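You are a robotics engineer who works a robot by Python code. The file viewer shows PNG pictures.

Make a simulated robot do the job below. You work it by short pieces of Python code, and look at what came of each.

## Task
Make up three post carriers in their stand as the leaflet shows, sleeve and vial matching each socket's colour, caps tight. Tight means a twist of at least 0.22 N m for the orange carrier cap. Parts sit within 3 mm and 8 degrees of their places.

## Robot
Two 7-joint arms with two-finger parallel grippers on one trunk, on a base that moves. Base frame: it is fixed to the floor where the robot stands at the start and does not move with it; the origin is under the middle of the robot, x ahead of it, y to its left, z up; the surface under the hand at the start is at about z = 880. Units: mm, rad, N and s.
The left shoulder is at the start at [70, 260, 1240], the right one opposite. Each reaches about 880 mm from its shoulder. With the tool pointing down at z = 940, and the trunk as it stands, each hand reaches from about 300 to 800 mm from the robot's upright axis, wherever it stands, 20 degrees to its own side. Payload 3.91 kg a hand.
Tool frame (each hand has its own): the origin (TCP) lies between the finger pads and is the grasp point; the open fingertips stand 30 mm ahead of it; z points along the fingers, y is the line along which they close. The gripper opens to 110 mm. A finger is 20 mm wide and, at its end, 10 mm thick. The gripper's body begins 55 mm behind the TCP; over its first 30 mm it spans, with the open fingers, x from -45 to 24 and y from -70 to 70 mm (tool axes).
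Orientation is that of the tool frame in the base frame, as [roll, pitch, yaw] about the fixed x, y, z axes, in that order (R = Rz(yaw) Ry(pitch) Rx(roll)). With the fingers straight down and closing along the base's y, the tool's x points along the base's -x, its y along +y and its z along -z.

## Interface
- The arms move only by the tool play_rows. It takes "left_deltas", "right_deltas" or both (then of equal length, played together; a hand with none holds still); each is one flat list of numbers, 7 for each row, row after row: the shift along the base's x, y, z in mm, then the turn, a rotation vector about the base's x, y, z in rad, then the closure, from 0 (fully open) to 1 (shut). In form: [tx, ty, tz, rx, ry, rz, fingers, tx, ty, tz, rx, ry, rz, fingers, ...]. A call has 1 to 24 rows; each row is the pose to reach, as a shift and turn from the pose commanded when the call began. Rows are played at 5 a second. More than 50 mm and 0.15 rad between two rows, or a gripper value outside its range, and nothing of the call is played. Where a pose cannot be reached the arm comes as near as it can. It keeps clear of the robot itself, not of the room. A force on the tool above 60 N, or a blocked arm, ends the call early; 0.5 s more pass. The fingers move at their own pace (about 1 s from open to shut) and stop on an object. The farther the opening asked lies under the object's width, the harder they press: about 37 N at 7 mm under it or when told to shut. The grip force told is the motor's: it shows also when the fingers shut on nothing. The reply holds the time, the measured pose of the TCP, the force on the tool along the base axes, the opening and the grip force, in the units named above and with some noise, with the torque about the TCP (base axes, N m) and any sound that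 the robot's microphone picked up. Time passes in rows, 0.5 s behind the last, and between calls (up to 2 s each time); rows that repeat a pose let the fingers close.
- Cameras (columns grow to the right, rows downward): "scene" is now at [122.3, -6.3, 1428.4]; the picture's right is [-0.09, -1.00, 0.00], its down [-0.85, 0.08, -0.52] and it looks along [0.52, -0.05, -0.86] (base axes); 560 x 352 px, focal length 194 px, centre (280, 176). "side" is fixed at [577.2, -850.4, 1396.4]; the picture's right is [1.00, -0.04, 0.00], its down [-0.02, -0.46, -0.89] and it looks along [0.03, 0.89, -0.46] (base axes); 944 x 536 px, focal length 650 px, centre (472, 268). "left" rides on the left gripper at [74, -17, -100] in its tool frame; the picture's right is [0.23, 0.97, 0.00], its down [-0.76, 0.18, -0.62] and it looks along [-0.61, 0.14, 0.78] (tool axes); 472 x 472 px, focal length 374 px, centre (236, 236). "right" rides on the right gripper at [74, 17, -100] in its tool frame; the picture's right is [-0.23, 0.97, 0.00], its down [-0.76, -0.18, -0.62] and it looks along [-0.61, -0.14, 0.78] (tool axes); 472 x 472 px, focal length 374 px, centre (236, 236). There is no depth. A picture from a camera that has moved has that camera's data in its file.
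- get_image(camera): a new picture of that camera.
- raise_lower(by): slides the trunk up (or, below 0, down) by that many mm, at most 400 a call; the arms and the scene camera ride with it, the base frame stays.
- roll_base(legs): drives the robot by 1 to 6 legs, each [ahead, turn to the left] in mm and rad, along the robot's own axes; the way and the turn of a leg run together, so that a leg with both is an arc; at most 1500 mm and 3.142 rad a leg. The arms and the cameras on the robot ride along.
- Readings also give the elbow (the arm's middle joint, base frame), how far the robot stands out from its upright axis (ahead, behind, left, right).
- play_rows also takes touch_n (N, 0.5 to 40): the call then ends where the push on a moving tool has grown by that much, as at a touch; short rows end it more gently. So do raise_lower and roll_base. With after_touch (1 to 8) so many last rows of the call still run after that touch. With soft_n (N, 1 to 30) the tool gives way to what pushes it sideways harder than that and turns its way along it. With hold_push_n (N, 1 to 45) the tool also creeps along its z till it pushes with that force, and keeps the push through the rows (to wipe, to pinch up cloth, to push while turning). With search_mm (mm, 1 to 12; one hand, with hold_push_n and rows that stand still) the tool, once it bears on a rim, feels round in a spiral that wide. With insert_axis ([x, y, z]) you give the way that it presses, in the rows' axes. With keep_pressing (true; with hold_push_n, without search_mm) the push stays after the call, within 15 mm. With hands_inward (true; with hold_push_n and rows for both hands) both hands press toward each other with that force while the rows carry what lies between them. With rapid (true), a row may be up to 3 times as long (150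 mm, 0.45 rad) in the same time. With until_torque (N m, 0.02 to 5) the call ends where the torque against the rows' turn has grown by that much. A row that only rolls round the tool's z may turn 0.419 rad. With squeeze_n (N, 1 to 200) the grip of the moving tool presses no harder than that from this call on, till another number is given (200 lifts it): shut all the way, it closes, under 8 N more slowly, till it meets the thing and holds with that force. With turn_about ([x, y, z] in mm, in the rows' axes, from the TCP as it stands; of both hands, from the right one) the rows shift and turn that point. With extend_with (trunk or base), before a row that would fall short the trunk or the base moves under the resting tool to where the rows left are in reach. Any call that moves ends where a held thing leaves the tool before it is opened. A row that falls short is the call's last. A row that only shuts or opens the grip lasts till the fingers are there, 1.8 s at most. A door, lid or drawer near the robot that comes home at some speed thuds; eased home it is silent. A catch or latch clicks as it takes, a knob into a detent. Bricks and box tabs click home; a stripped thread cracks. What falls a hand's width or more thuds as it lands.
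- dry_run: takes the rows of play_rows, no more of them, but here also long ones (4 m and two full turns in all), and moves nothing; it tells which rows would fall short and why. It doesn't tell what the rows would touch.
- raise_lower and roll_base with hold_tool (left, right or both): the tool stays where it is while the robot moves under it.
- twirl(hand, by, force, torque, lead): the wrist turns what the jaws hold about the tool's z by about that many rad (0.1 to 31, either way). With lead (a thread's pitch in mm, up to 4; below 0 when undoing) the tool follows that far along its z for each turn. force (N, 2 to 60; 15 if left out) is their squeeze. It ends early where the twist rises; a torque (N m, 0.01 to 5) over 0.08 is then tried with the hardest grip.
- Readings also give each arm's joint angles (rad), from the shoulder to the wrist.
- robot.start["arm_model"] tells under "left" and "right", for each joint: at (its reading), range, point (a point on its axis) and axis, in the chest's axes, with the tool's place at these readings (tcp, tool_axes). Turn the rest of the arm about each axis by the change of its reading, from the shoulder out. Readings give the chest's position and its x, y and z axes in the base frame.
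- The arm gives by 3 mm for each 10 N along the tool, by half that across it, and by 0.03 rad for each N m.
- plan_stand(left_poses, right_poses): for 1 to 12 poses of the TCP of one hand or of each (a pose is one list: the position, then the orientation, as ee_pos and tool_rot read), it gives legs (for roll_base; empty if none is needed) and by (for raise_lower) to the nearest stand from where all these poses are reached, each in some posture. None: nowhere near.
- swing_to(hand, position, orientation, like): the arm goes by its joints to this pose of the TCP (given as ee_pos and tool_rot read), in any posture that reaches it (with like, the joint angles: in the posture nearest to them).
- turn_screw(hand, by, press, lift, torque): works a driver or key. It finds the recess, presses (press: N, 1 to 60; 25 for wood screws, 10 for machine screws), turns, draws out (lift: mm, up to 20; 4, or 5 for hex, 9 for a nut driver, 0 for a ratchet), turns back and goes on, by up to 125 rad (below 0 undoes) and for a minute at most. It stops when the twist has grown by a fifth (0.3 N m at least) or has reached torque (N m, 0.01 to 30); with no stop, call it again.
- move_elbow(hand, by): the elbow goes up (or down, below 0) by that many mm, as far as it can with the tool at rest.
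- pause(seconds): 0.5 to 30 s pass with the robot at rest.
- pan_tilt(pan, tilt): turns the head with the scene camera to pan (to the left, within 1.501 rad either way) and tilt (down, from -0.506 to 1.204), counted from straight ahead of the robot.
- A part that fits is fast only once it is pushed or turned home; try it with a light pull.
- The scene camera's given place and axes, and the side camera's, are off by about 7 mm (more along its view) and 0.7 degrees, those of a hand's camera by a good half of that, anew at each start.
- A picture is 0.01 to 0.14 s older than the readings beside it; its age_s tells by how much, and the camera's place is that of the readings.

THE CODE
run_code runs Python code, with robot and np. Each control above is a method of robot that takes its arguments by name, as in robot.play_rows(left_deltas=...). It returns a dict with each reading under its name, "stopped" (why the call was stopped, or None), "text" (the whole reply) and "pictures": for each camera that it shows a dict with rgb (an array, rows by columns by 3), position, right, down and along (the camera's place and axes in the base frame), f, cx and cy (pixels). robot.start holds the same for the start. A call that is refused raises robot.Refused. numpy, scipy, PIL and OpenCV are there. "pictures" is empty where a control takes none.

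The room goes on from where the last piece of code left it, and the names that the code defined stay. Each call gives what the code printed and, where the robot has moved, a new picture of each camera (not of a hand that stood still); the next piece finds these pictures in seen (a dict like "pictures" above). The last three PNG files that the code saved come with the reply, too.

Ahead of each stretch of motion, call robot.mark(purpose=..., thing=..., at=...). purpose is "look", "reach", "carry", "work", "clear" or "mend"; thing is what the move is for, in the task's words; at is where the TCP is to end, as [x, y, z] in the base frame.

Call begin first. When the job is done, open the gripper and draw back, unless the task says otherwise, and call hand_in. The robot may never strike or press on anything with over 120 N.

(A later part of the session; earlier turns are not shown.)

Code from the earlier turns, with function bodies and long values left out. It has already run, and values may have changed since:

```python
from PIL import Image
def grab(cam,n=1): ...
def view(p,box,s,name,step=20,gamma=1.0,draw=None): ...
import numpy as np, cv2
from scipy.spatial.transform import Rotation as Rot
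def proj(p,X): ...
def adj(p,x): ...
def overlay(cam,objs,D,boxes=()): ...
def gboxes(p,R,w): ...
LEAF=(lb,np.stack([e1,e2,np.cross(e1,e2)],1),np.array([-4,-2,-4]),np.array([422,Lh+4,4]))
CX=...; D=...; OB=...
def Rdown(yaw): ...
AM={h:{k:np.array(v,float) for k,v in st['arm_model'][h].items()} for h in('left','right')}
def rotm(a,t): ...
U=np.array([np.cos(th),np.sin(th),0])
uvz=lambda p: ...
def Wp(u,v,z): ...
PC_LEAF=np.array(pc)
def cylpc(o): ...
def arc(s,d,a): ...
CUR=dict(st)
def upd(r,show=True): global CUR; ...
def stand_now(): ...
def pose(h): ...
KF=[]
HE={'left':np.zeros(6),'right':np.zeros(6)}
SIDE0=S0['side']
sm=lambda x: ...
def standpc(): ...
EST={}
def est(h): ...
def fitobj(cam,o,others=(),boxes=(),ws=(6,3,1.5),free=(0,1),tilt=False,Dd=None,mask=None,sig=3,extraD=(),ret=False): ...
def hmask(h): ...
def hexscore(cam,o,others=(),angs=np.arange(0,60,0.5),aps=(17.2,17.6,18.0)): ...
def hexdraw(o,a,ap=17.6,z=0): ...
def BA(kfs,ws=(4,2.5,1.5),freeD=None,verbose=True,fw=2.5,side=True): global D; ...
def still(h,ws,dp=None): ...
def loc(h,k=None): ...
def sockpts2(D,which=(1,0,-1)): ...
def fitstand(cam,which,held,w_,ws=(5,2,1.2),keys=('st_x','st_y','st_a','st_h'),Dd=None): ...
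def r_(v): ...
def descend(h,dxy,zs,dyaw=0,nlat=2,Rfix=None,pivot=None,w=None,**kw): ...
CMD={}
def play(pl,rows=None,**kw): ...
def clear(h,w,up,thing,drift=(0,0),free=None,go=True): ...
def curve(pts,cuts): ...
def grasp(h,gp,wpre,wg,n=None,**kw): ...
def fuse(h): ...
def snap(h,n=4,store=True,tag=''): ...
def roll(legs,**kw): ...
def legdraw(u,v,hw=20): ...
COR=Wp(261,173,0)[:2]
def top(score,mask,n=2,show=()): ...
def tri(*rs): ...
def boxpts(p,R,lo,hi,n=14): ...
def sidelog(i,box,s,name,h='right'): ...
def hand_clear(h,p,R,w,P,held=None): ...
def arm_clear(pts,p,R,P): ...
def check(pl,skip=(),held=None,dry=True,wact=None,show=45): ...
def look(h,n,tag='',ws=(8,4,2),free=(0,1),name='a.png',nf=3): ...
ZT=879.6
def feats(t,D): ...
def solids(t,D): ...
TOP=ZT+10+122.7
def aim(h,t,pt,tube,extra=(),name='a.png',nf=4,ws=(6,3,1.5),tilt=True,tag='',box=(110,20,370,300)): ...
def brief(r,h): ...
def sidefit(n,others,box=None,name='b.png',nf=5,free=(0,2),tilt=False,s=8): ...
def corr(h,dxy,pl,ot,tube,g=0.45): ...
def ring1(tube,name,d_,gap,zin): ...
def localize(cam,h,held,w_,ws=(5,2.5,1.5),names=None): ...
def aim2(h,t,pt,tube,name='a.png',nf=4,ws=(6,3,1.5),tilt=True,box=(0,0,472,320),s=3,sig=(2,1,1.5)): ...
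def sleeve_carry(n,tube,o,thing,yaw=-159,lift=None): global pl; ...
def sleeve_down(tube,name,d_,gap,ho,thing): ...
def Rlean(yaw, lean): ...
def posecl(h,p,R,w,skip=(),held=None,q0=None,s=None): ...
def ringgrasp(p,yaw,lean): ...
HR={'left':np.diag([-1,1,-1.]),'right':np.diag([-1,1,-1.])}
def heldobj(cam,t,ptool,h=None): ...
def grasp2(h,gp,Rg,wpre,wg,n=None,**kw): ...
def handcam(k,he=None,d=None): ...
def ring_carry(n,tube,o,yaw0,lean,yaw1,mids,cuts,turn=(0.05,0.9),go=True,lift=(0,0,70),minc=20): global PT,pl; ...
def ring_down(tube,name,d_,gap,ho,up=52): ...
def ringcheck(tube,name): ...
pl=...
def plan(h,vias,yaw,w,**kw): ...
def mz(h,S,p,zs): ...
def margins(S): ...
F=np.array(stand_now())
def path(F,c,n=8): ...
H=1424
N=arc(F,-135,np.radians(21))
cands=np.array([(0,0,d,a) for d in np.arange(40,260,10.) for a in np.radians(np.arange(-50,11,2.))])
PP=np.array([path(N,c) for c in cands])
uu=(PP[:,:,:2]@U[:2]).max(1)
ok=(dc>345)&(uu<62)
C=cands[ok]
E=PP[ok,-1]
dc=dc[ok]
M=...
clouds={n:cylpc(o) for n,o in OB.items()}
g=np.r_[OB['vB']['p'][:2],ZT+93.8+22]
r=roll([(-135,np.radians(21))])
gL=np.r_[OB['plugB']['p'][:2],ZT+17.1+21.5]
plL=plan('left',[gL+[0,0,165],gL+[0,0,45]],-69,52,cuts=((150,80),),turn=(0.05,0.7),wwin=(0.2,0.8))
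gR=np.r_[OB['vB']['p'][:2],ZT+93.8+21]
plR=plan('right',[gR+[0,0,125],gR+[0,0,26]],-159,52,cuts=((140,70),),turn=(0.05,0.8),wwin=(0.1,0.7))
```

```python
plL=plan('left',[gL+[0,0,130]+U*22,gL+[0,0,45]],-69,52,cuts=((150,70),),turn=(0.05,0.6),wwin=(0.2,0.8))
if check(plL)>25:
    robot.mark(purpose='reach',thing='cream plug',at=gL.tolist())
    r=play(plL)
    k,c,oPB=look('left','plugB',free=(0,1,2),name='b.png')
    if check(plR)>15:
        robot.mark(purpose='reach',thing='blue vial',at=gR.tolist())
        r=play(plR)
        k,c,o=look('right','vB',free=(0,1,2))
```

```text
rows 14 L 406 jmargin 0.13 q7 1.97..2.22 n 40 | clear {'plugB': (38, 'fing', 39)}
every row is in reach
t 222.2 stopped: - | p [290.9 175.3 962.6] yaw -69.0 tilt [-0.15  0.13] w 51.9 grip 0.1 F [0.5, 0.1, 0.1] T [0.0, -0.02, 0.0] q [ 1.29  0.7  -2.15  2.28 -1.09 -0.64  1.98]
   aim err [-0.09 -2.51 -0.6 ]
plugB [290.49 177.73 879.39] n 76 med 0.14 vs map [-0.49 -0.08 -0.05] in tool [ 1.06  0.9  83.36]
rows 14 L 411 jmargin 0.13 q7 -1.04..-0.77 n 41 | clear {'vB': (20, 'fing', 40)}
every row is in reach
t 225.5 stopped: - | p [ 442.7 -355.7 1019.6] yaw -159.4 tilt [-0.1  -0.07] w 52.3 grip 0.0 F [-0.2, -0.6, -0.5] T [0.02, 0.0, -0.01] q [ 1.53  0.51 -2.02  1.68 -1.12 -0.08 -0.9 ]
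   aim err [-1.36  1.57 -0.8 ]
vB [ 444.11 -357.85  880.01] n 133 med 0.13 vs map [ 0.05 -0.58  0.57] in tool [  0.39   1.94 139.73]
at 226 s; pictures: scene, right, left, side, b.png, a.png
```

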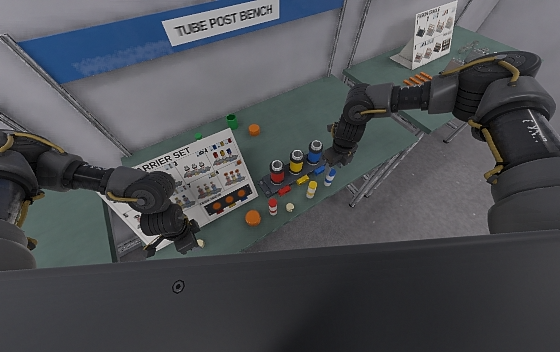

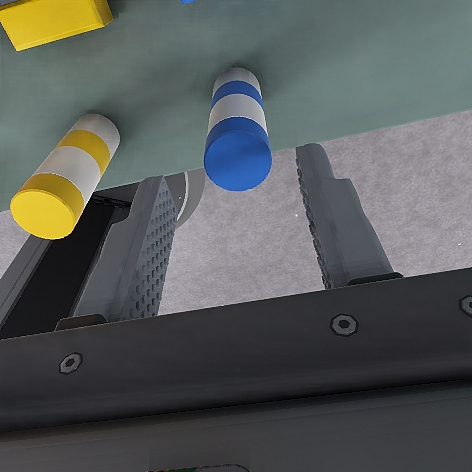

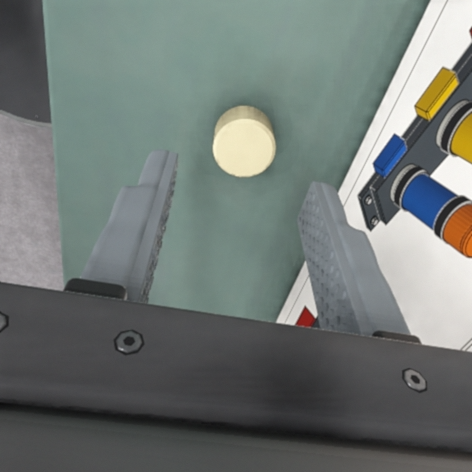

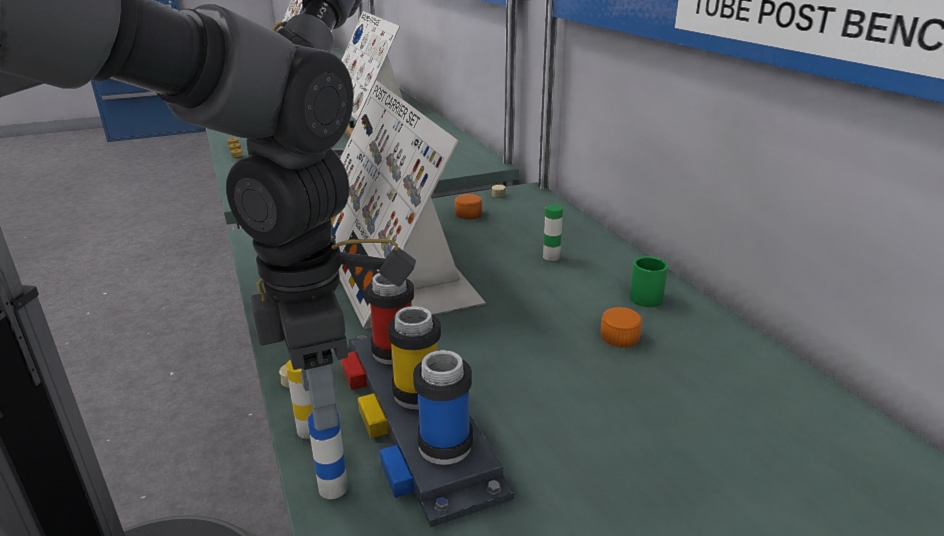

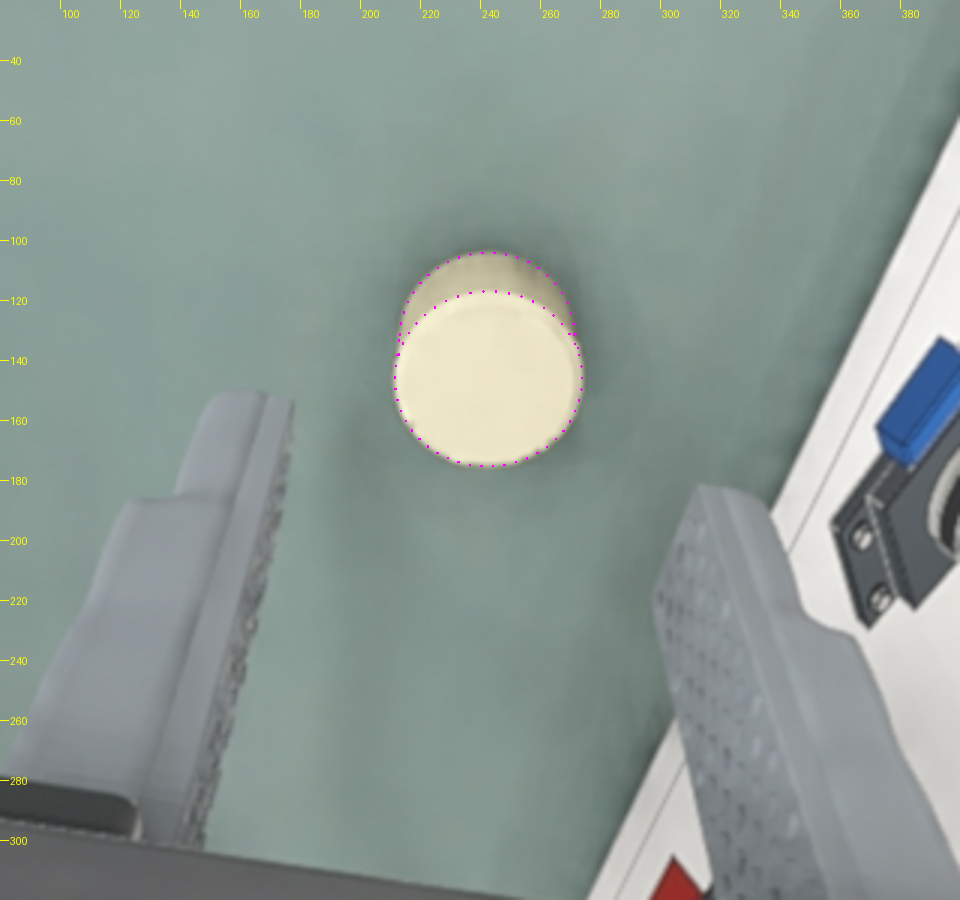

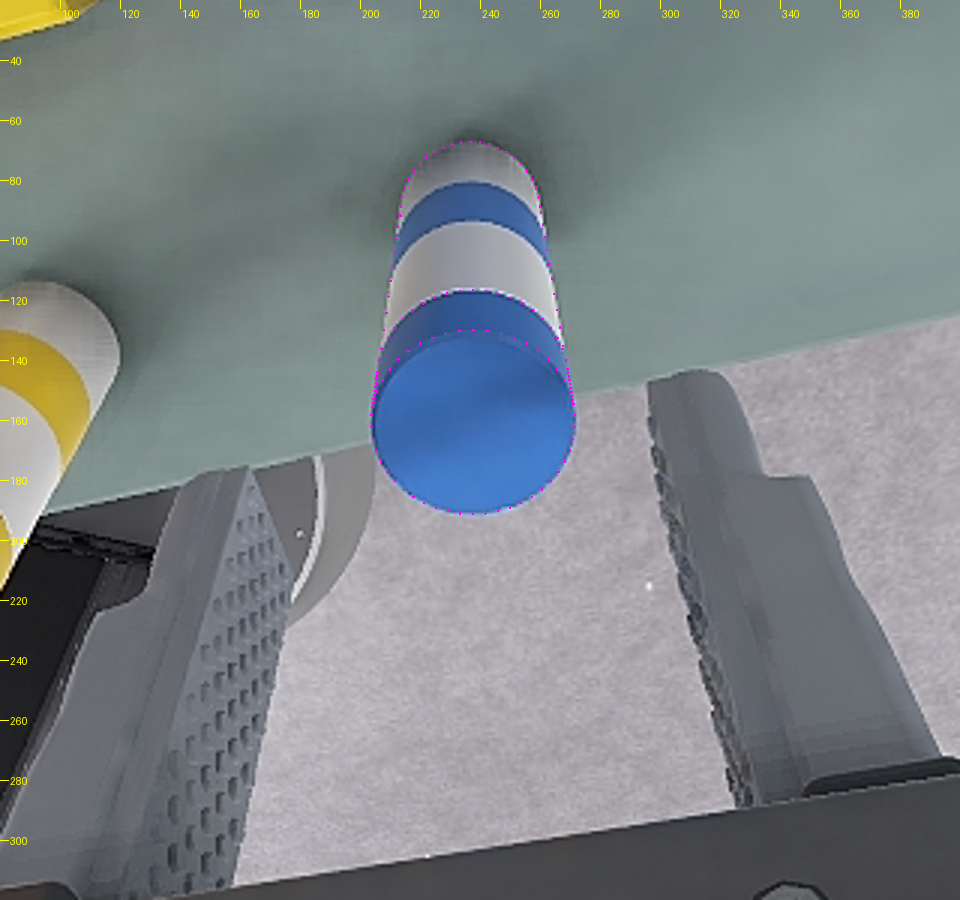

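```python
def vial_carry(n,tube,o,thing,yaw=-159,h='right'):
    global pl,PT
    gp=np.r_[o['p'][:2],0.5*(ZT+o['p'][2])+93.8+20.5]; PT=np.array([0,0,114.3]); Rg=Rdown(np.radians(yaw))
    hover=np.r_[OB[tube]['p'][:2],TOP+9+114.3]
    vias=lambda p:[np.r_[p[:2],hover[2]+32],hover+[0,0,34],hover]; cuts=((75,55),(50,26))
    pl=plan(h,vias(gp),yaw,23.5,cuts=cuts,w0=23.5,start=(gp,Rg))
    if check(pl,skip=(n,),held=(15,20,114.3),wact=29,dry=False)<=6: return
    r=grasp2(h,gp,Rg,41,23.5); k,c=fuse(h)
    HR[h]=c['R'].T@Rot.from_euler('z',np.radians(yaw)).as_matrix()
    pl=plan(h,vias(c['p']),yaw,23.5,cuts=cuts,w0=23.5)
    if check(pl,skip=(n,),held=(15,20,114.3),wact=29)>5 and 26<r[h+'_width']<31.5:
        robot.mark(purpose='carry',thing=thing,at=[*hover[:2],TOP+31.5])
        r=play(pl); OB.pop(n)
        dxy,gap,ho,ot=aim2(h,'vial',PT,tube,box=(80,0,400,260),s=4,sig=(2,1,1.5)); return corr(h,dxy,pl,ot,tube),gap,ho
res=vial_carry('vB','tB',o,'blue vial'); print(res and res[:2])
```

```text
rows 13 L 292 jmargin 0.33 q7 -1.00..-0.79 n 29 | clear {'tB': (11, 'held', 28), 'ringB2': (27, 'held', 28), 'SB': (39, 'held', 28)}
t 228.0 stopped: - | p [ 443.  -358.1  994.6] yaw -158.9 tilt [-0.02  0.21] w 28.5 grip 22.2 F [-0.4, 0.0, 0.7] T [0.0, -0.02, 0.0] q [ 1.48  0.5  -2.03  1.63 -1.07 -0.1  -0.95]
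   aim err [-1.11 -0.25  0.5 ]
   vs cmd chain [-0.46 -0.42  0.64] [0.2  0.01 0.22]
rows 13 L 292 jmargin 0.33 q7 -1.00..-0.79 n 29 | clear {'tB': (11, 'held', 28), 'ringB2': (27, 'held', 28), 'SB': (39, 'held', 28)}
every row is in reach
t 231.0 stopped: - | p [ 561.5 -324.  1135.3] yaw -158.9 tilt [ 0.32 -0.34] w 28.5 grip 21.6 F [-0.1, -0.1, -0.6] T [-0.01, -0.02, -0.02] q [ 1.74  0.25 -2.06  1.23 -1.2   0.29 -1.07]
   aim err [ 1.32 -0.51 -0.3 ]
   vs cmd chain [ 1.18 -1.51  0.37] [-0.15 -0.24  0.33]
held in tool [  0.44  -0.16 115.09] axis [-0.39  0.23] n 92 med 0.13 | loc [-1.14  0.2   0.75] [ 0.05 -0.26  0.41] n 632 med 0.23
dxy [-1.57  1.48] gap 8.1
transient [ 0.74 -1.21] -> correction [-1.24  0.94]
(array([-1.24,  0.94]), np.float64(8.061789221702739))
at 231 s; pictures: scene, right, side, a.png
```

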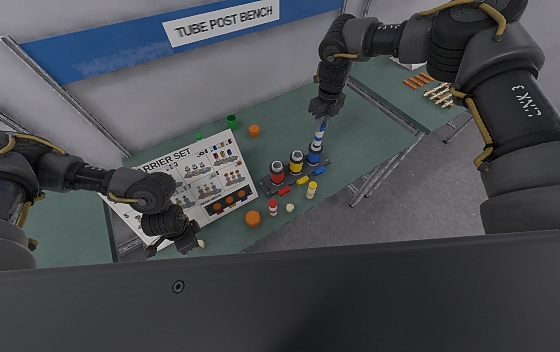

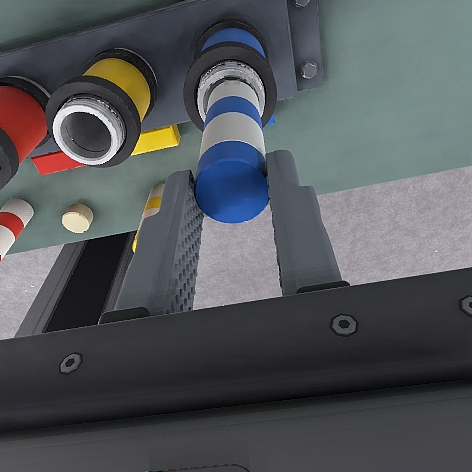

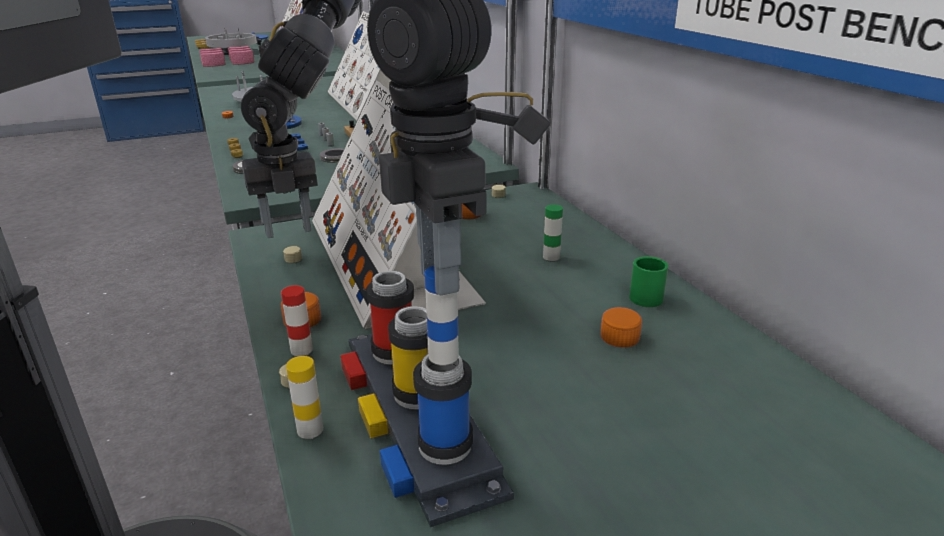

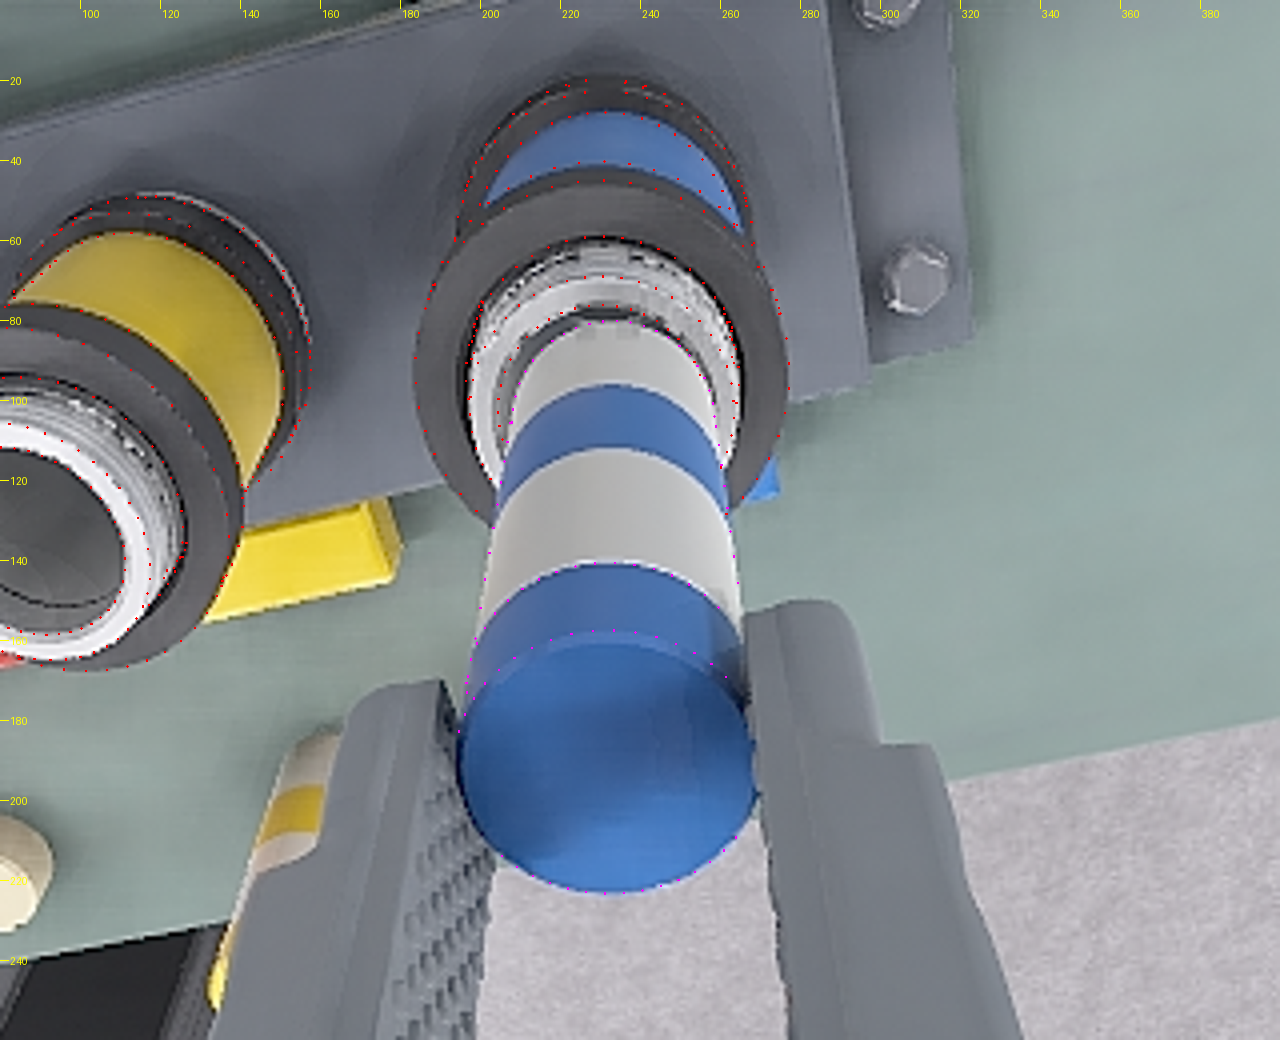

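```python
def sidecheck(ho,tube,box=None,name='b.png'):
    sd=adj(grab('side',6),CX['side']); bx=[LEAF]+gboxes(*pose('left'),CUR['left_width'])+gboxes(*pose('right'),CUR['right_width'])
    s=tube[1]; oth=[OB[n] for n in OB if n[0] in 'tS' or n.startswith('ring')]
    hh=dict(ho); hh.pop('B',None)
    a=fitobj(sd,hh,others=oth,boxes=bx,free=(0,2),ws=(3,2,1.5),tilt=True,sig=(3,3))
    b=fitobj(sd,OB[tube],others=[a]+[o_ for o_ in oth if o_ is not OB[tube]],boxes=bx,free=(0,2),ws=(3,2,1.5),sig=(3,3))
    print('side: held',a['p'],'n',a['n'],np.degrees(a['R'][:2,2]),'tube',b['p'],'n',b['n'],'| dx %.2f gap %.1f'%(b['p'][0]-a['p'][0],a['p'][2]-b['p'][2]-D['b_h']))
    q=proj(sd,OB[tube]['p']+[0,0,135]).astype(int).ravel()
    view(sd,(q[0]-45,q[1]-70,q[0]+45,q[1]+40),8,name,gamma=0.8,draw=overlay(sd,[a,b]+oth,D,bx)[:2])
sidecheck(res[2],'tB')
```

```text
side: held [ 561.85 -324.83 1019.92] n 81 [-0.07 -0.71] tube [ 560.22 -323.49  889.4 ] n 100 | dx -1.63 gap 7.8
at 231 s; pictures: b.png
```

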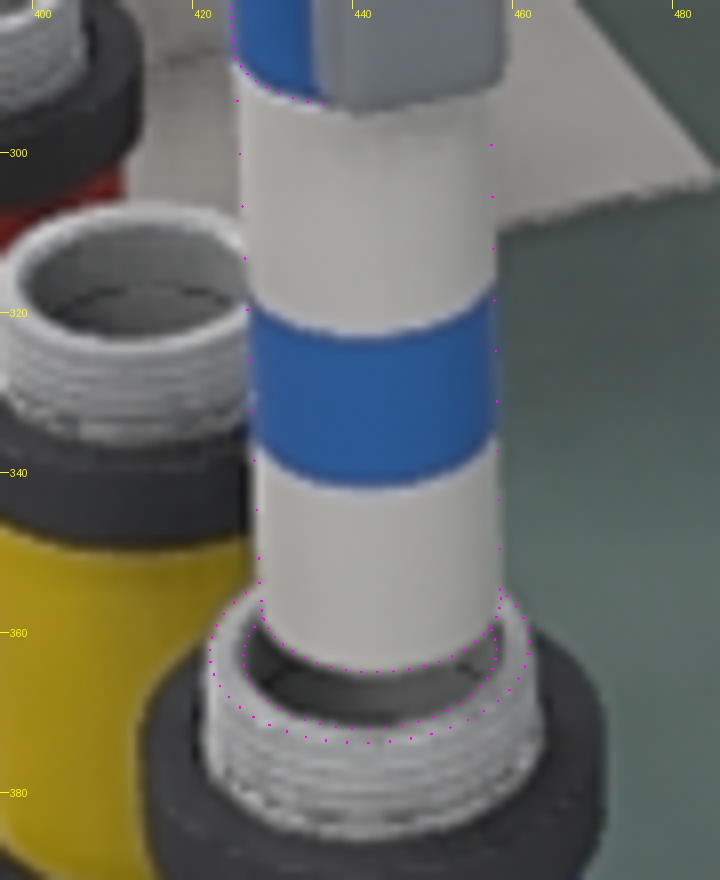

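```python
def bore_down(h,tube,d_,gap,zin,thing,up=30,wopen=44,stop=2.0):
    tot=gap+zin-30-stop; z0=[gap*0.2,gap*0.5,gap-1,gap+2]
    if tot-z0[-1]>25: zs=z0+[gap+6]+list(np.linspace(gap+6,tot-5,8)[1:])+[tot-1.5,tot]
    else: zs=z0+[(z0[-1]+tot)/2,tot]
    z_before=est(h)[0][2]; r=descend(h,d_,zs,touch_n=4)
    k,c=fuse(h); went=z_before-c['p'][2]; print('went down %.1f of %.1f; tips over rim %.1f'%(went,tot,c['p'][2]-30-TOP))
    if went<tot-4: return False
    r=clear(h,wopen,up,thing); print([l for l in r['text'].split('\n') if 'sound' in l or 'heard' in l]); return True
def borecheck(h,tube,t,guess):
    k=snap(h,4,tag='over '+tube); c=loc(h); bx=gboxes(c['p'],c['R'],k['w'])
    oth=[OB[n] for n in OB if (n[0] in 'S' or n.startswith('ring'))]
    ot=fitobj(c,OB[tube],others=oth,boxes=bx,mask=hmask(h),ws=(5,2.5,1.5),free=(0,1,2)); print('tube',ot['p']-OB[tube]['p'],ot['rms'])
    a=np.linspace(0,2*np.pi,60); q=proj(c,ot['p']+[0,0,122.7]).astype(int).ravel()
    dr=[(ot['p']+np.c_[14.9*np.cos(a),14.9*np.sin(a),0*a+122.7-d],col) for d,col in guess]
    view(c,(q[0]-70,q[1]-65,q[0]+70,q[1]+65),6,'a.png',gamma=0.7,draw=dr); return c,ot
if bore_down('right','tB',res[0],res[1],115.1,'blue vial'):
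    c,ot=borecheck('right','tB','vial',[(15,(255,0,0)),(20,(0,255,0))])
```

```text
t 235.6 stopped: - | p [ 560.4 -321.8 1043.9] yaw -158.9 tilt [ 0.33 -0.22] w 28.5 grip 22.4 F [-1.5, -0.2, 0.8] T [-0.05, 0.03, 0.03] q [ 1.57  0.22 -2.1   1.12 -1.08  0.22 -1.11]
   aim err [0.63 1.81 0.19]
   vs cmd chain [ 1.32 -0.25  0.14] [-0.02 -0.25  0.33]
went down 90.9 of 91.2; tips over rim 1.7
t 237.4 stopped: - | p [ 560.1 -321.1 1074.6] yaw -158.9 tilt [ 0.33 -0.22] w 43.8 grip 0.0 F [-0.4, -0.2, -0.5] T [-0.01, -0.01, -0.02] q [ 1.63  0.23 -2.08  1.17 -1.13  0.23 -1.09]
   aim err [-0.75  1.16  0.62]
   vs cmd chain [1.02 0.45 0.84] [-0.02 -0.25  0.33]
[]
tube [ 0.52 -0.12  0.3 ] 0.141142945289498
at 237 s; pictures: scene, right, side, a.png
```

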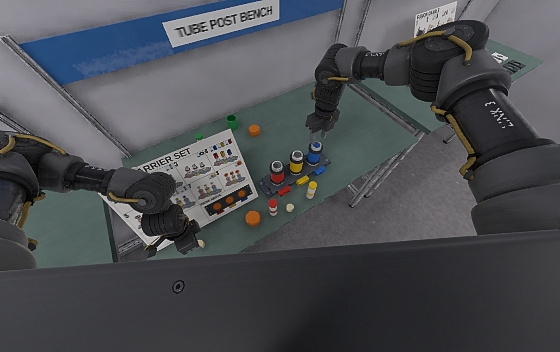

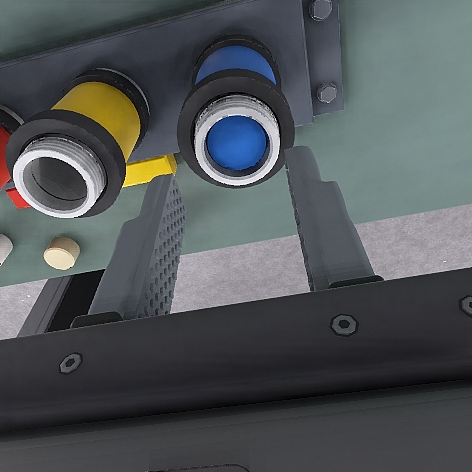

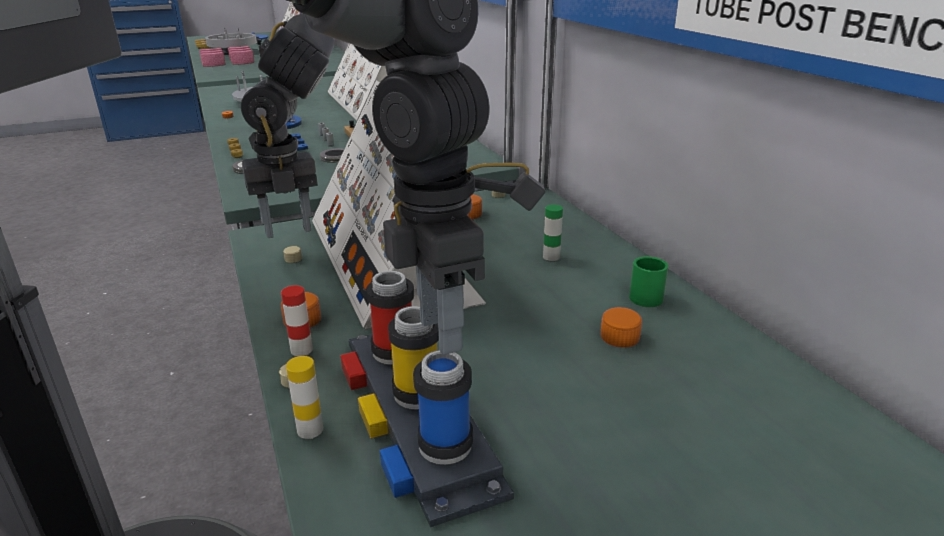

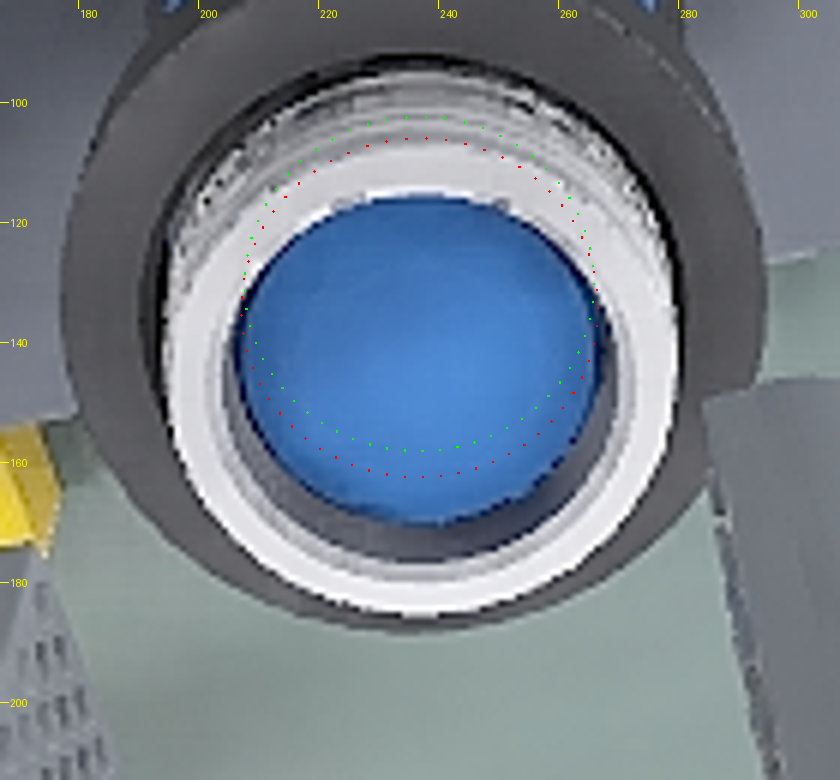

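```python
import os,glob
print(os.getcwd(),[(f,os.path.getsize(f)) for f in sorted(glob.glob('*.png'),key=os.path.getmtime)])
print([(i,k.get('h'),k.get('tag')) for i,k in enumerate(KF)])
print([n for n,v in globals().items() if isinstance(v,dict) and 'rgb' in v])
```

```text
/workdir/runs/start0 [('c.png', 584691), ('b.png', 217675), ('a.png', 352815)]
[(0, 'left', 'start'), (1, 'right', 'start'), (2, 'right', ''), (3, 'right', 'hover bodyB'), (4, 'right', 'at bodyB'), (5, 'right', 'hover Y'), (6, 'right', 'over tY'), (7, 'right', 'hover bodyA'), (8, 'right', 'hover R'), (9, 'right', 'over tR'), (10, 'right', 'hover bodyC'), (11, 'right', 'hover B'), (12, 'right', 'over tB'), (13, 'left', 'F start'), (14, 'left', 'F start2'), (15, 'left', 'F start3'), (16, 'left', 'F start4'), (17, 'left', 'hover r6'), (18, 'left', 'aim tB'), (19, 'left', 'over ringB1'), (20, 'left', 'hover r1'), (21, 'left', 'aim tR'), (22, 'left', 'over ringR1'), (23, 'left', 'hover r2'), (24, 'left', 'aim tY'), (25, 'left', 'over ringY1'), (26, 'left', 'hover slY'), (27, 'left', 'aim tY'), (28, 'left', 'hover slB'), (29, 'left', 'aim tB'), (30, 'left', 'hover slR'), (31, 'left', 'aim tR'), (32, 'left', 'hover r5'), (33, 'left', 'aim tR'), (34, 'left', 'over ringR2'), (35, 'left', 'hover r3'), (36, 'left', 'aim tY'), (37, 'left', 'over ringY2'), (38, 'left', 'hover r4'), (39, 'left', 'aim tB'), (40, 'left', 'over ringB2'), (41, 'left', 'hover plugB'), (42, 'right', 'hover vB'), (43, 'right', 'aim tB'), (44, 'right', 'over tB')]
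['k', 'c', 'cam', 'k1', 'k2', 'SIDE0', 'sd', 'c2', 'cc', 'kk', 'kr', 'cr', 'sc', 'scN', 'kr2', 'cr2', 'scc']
at 237 s; pictures: none, as the robot has not moved
```

```python
im=Image.fromarray(KF[0]['rgb']).resize((1416,1416),Image.BICUBIC); im.save('c.png')
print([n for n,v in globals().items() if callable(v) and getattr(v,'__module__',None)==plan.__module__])
```

```text
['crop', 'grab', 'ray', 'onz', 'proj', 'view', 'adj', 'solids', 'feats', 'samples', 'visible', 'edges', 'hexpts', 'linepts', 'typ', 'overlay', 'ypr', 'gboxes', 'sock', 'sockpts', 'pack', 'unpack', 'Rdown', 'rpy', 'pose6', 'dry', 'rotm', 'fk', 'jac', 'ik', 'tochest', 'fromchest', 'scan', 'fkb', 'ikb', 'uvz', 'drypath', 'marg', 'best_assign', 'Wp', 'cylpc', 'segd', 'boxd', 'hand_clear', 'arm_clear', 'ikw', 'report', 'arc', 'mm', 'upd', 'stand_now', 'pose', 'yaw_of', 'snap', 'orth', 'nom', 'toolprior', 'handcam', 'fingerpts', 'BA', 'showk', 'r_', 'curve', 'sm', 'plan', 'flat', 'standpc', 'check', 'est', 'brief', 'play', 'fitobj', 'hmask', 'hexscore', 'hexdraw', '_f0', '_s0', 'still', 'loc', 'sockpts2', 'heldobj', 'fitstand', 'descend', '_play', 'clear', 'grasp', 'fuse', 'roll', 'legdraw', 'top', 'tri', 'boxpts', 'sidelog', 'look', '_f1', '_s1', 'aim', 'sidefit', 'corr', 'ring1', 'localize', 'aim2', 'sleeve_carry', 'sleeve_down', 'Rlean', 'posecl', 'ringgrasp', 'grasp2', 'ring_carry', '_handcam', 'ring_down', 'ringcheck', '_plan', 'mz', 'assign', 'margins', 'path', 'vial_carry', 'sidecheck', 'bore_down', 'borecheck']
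at 237 s; pictures: c.png
```

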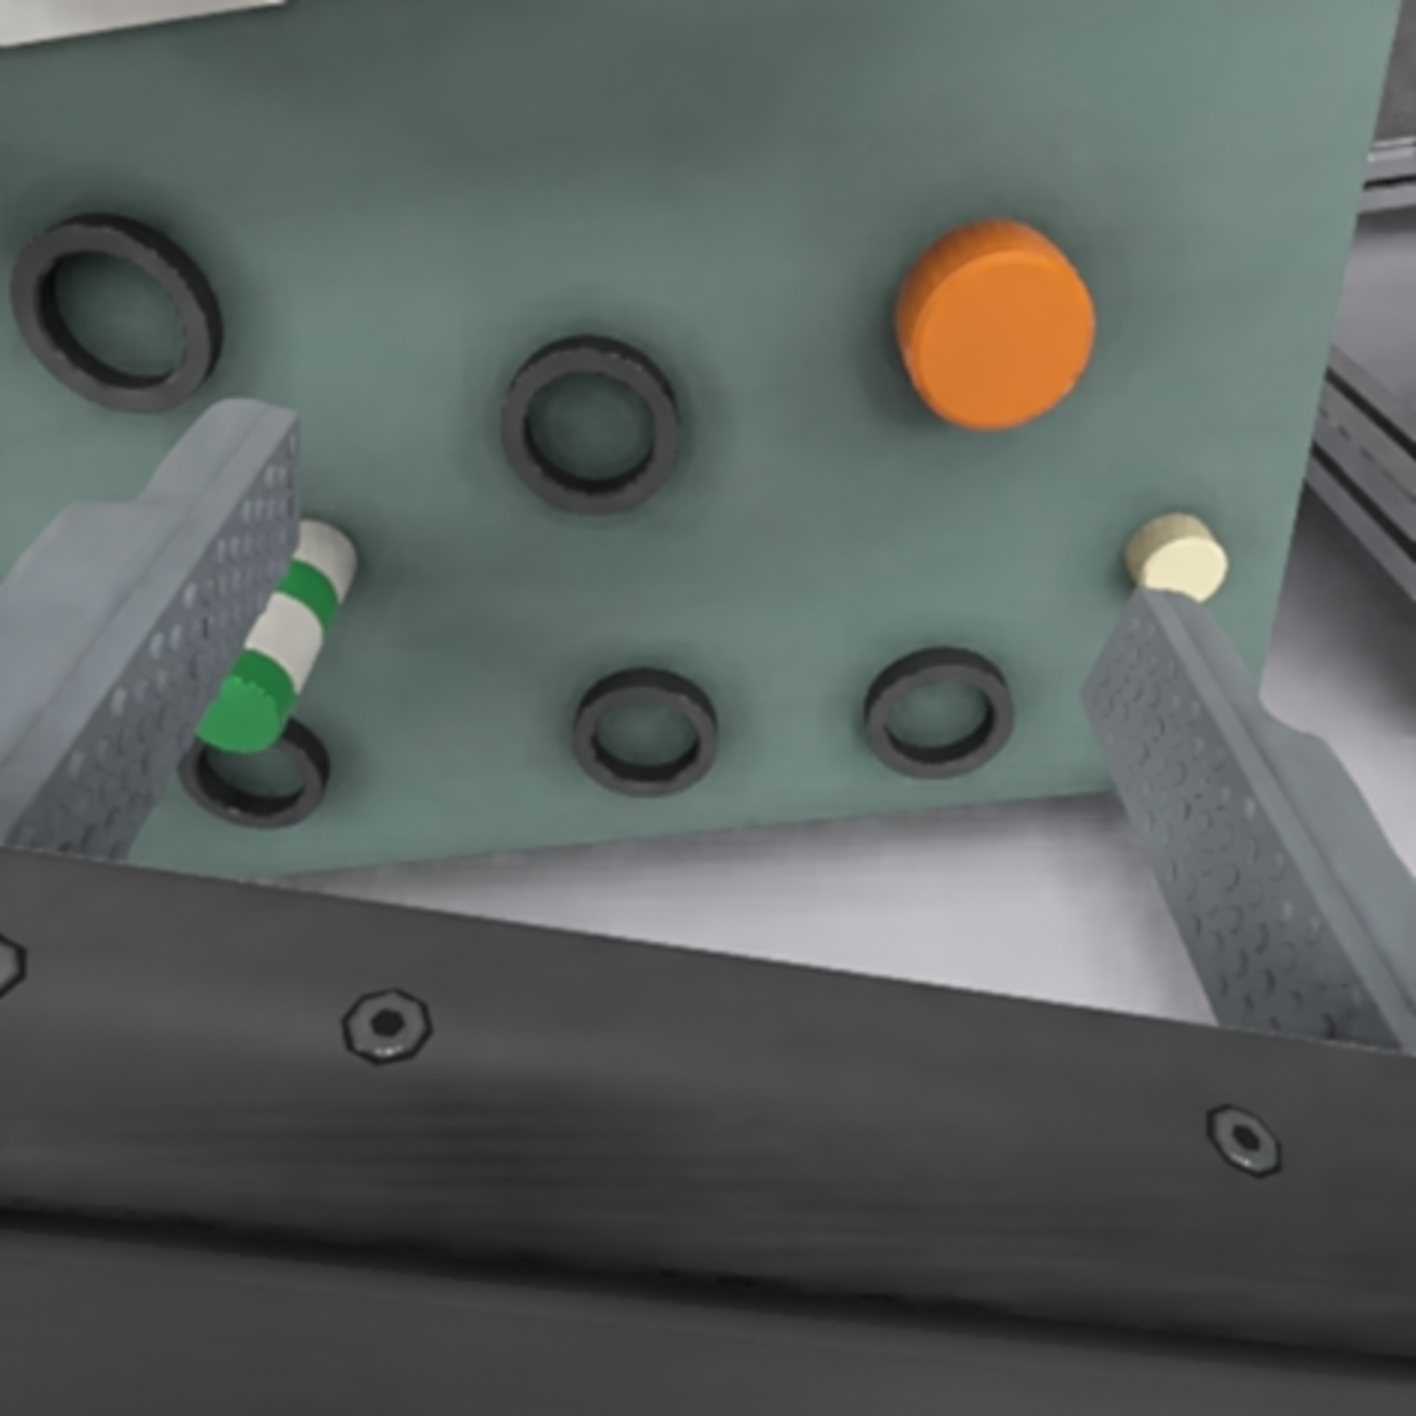

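```python
import cv2
def rect(cam,s=2.5):
    a=Wp(395,206,882); b=Wp(395,-214,882); t=Wp(545,206,1142)
    Wd=420; Hh=np.linalg.norm(t-a)
    X,Y=np.meshgrid(np.arange(0,Wd,1/s),np.arange(0,Hh,1/s))
    P=t+(b-a)/Wd*X[...,None]+(a-t)/Hh*Y[...,None]
    q=proj(cam,P.reshape(-1,3)).reshape(*X.shape,2).astype(np.float32)-0.5
    img=(cam['rgbf'] if 'rgbf' in cam else cam['rgb']).astype(np.float32)
    return np.clip(cv2.remap(img,q[...,0],q[...,1],cv2.INTER_CUBIC),0,255).astype(np.uint8)
A=rect(adj(SIDE0,CX['side'])); B_=rect(robot.start['pictures']['scene'])
Image.fromarray(np.vstack([A,B_])).save('c.png')
```

```text
at 237 s; pictures: c.png
```

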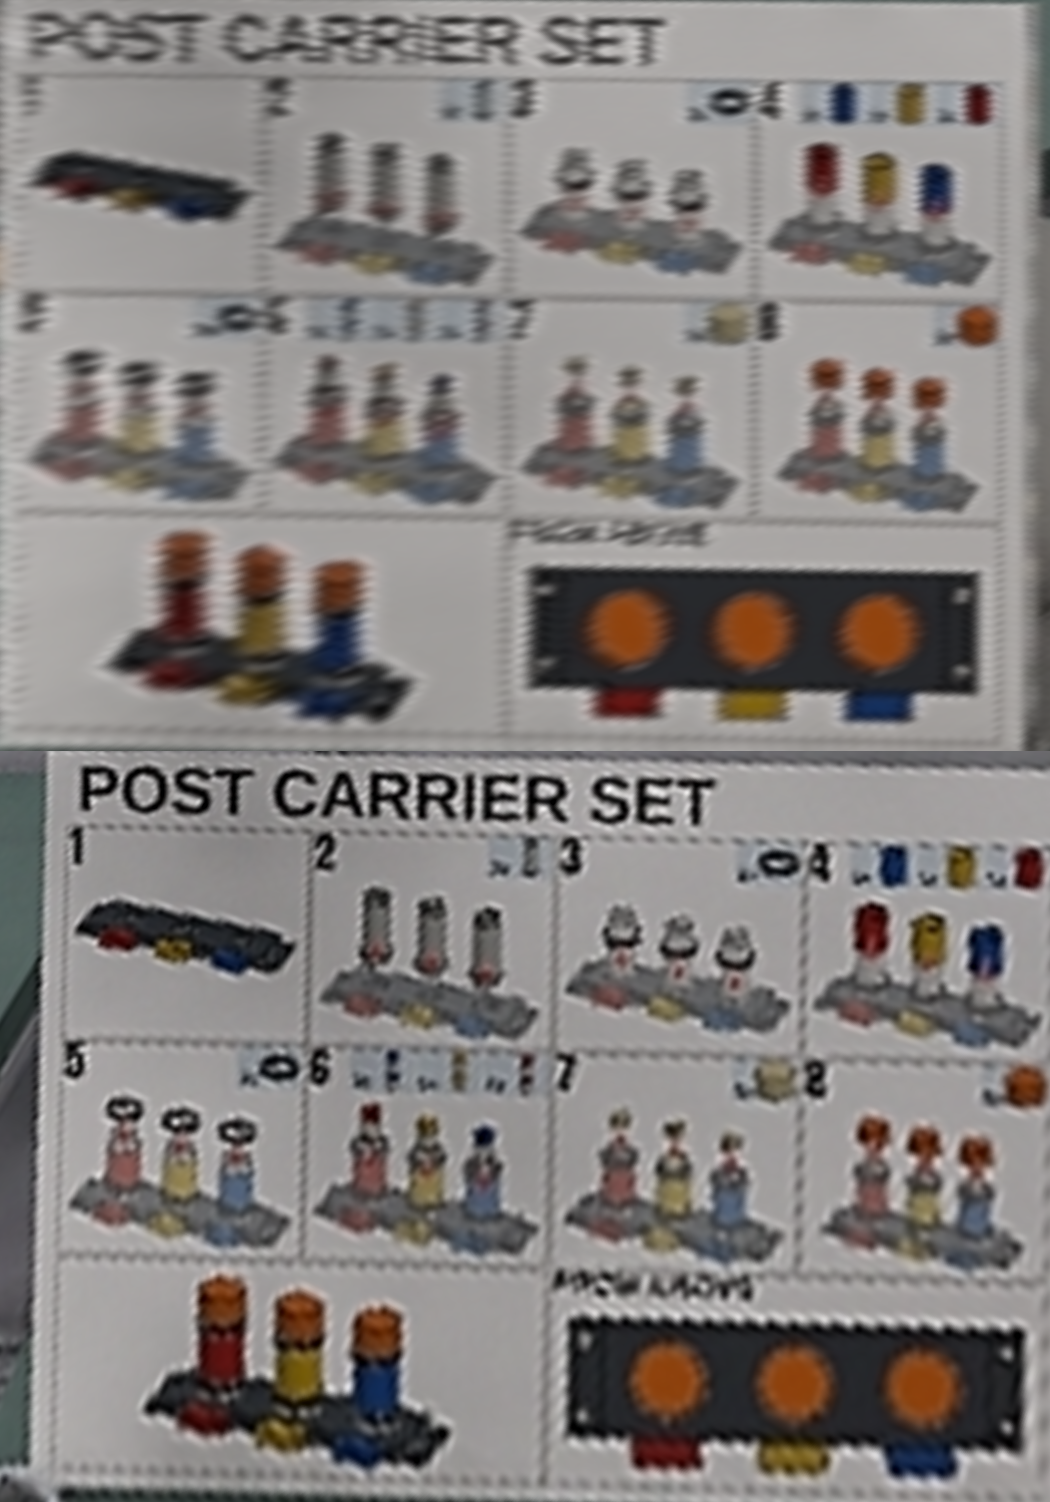

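```python
def vial_reach(n,thing,yaw=-159,h='right'):
    global pl
    g=np.r_[OB[n]['p'][:2],ZT+93.8+20.5]; fuse(h); p0=est(h)[0]
    pl=plan(h,[np.r_[g[:2],p0[2]+2],g+[0,0,26]],yaw,52,cuts=((70,42),),turn=(0.05,0.8),wwin=(0.1,0.7))
    if check(pl)>12:
        robot.mark(purpose='reach',thing=thing,at=g.tolist())
        r=play(pl)
        return look(h,n,free=(0,1,2))[2]
o=vial_reach('vY','yellow vial')
```

```text
rows 10 L 201 jmargin 0.36 q7 -1.08..-0.55 n 20 | clear {'vY': (20, 'fing', 19), 'tB': (32, 'fing', 0), 'tY': (38, 'fing', 4)}
every row is in reach
t 240.1 stopped: - | p [ 403.7 -268.7 1022.1] yaw -158.8 tilt [-0.06  0.  ] w 51.7 grip 0.0 F [-0.9, -0.1, 1.2] T [-0.02, 0.01, 0.0] q [ 1.54  0.34 -2.04  1.83 -1.11 -0.15 -0.61]
   aim err [ 0.09 -1.26  2.2 ]
   vs cmd chain [ 1.24 -1.38  1.64] [ 0.05 -0.18  0.54]
vY [ 403.52 -268.15  880.5 ] n 132 med 0.17 vs map [-0.09 -0.71  1.06] in tool [  0.15  -0.2  141.31]
at 240 s; pictures: scene, right, side, a.png
```

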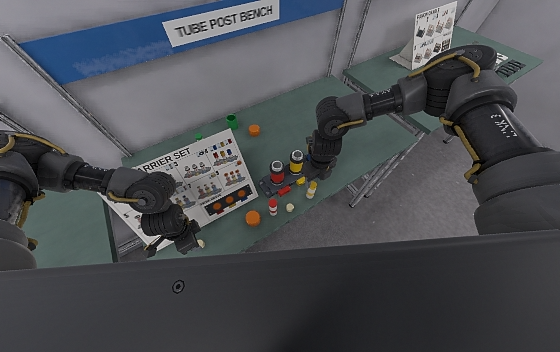

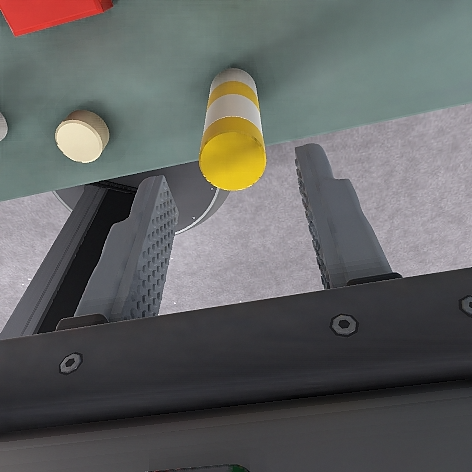

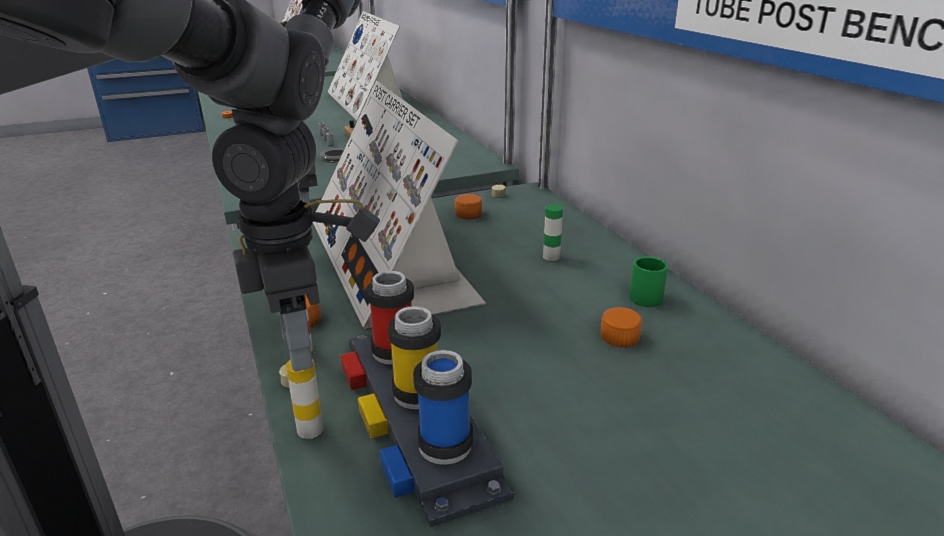

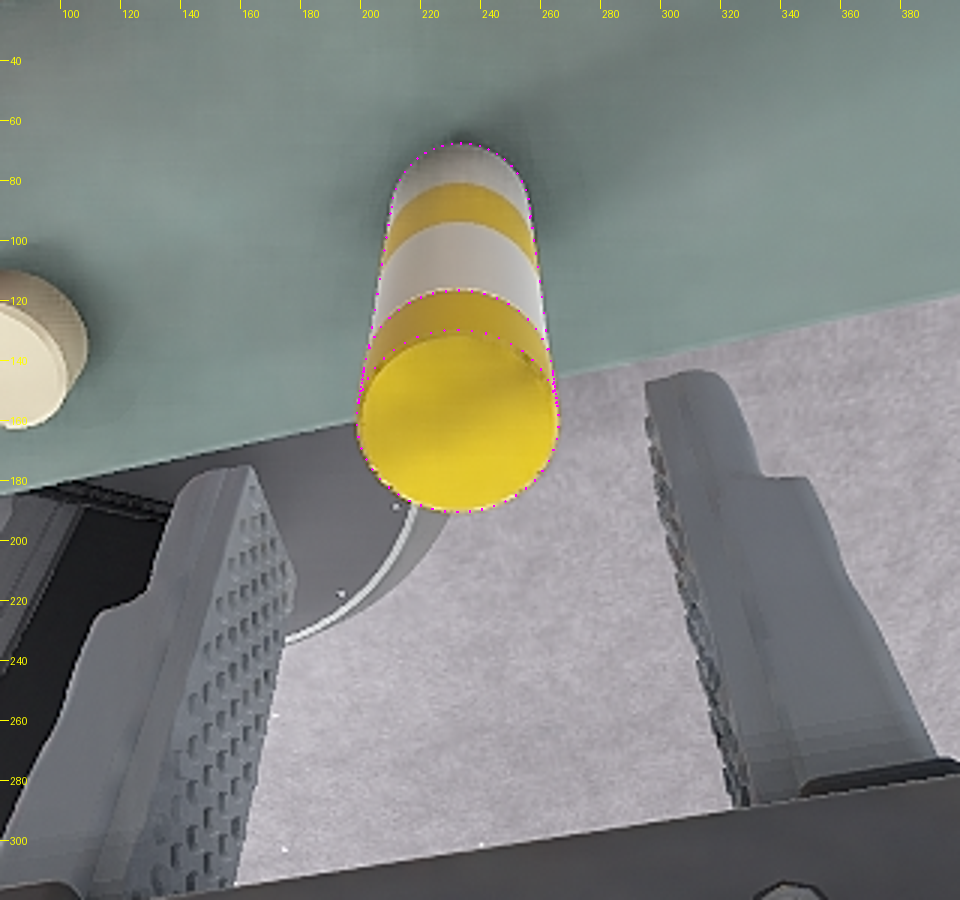

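```python
res=vial_carry('vY','tY',o,'yellow vial'); print(res and res[:2])
if res: sidecheck(res[2],'tY'); print(KF[-1]['held'])
```

```text
rows 13 L 297 jmargin 0.36 q7 -0.74..-0.47 n 29 | clear {'tY': (11, 'held', 28), 'ringY2': (28, 'held', 28), 'SY': (39, 'held', 28)}
t 242.3 stopped: - | p [ 402.8 -266.9  992.8] yaw -159.3 tilt [-0.05 -0.04] w 28.7 grip 22.0 F [-0.2, 0.5, 1.0] T [-0.03, 0.02, 0.04] q [ 1.48  0.33 -2.06  1.78 -1.08 -0.18 -0.64]
   aim err [-0.72  1.25 -1.55]
   vs cmd chain [ 0.5   0.13 -0.2 ] [ 0.02 -0.14  0.15]
rows 13 L 299 jmargin 0.36 q7 -0.74..-0.46 n 29 | clear {'tY': (11, 'held', 28), 'ringY2': (28, 'held', 28), 'SY': (39, 'held', 28)}
every row is in reach
t 245.4 stopped: - | p [ 527.5 -238.2 1136.5] yaw -158.9 tilt [0.12 0.01] w 28.7 grip 21.4 F [-0.6, -0.3, -0.8] T [0.01, -0.01, -0.03] q [ 1.77  0.15 -2.04  1.4  -1.17  0.26 -0.81]
   aim err [ 1.16 -2.86  0.9 ]
   vs cmd chain [ 1.62 -2.37  0.68] [-0.01 -0.2   0.28]
held in tool [  0.02   0.68 113.56] axis [-0.42  0.28] n 88 med 0.15 | loc [ 0.04 -0.48  0.14] [ 0.23 -0.01 -0.12] n 797 med 0.23
dxy [-1.9   2.55] gap 10.8
transient [ 1.49 -1.93] -> correction [-1.23  1.69]
(array([-1.23,  1.69]), np.float64(10.764510401517569))
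side: held [ 528.28 -238.46 1023.62] n 80 [-0.32 -0.52] tube [ 527.17 -235.34  889.93] n 83 | dx -1.11 gap 11.0
{'t': 'vial', 'p': array([  0.02,   0.68, 113.56])}
at 245 s; pictures: scene, right, side, a.png, b.png
```

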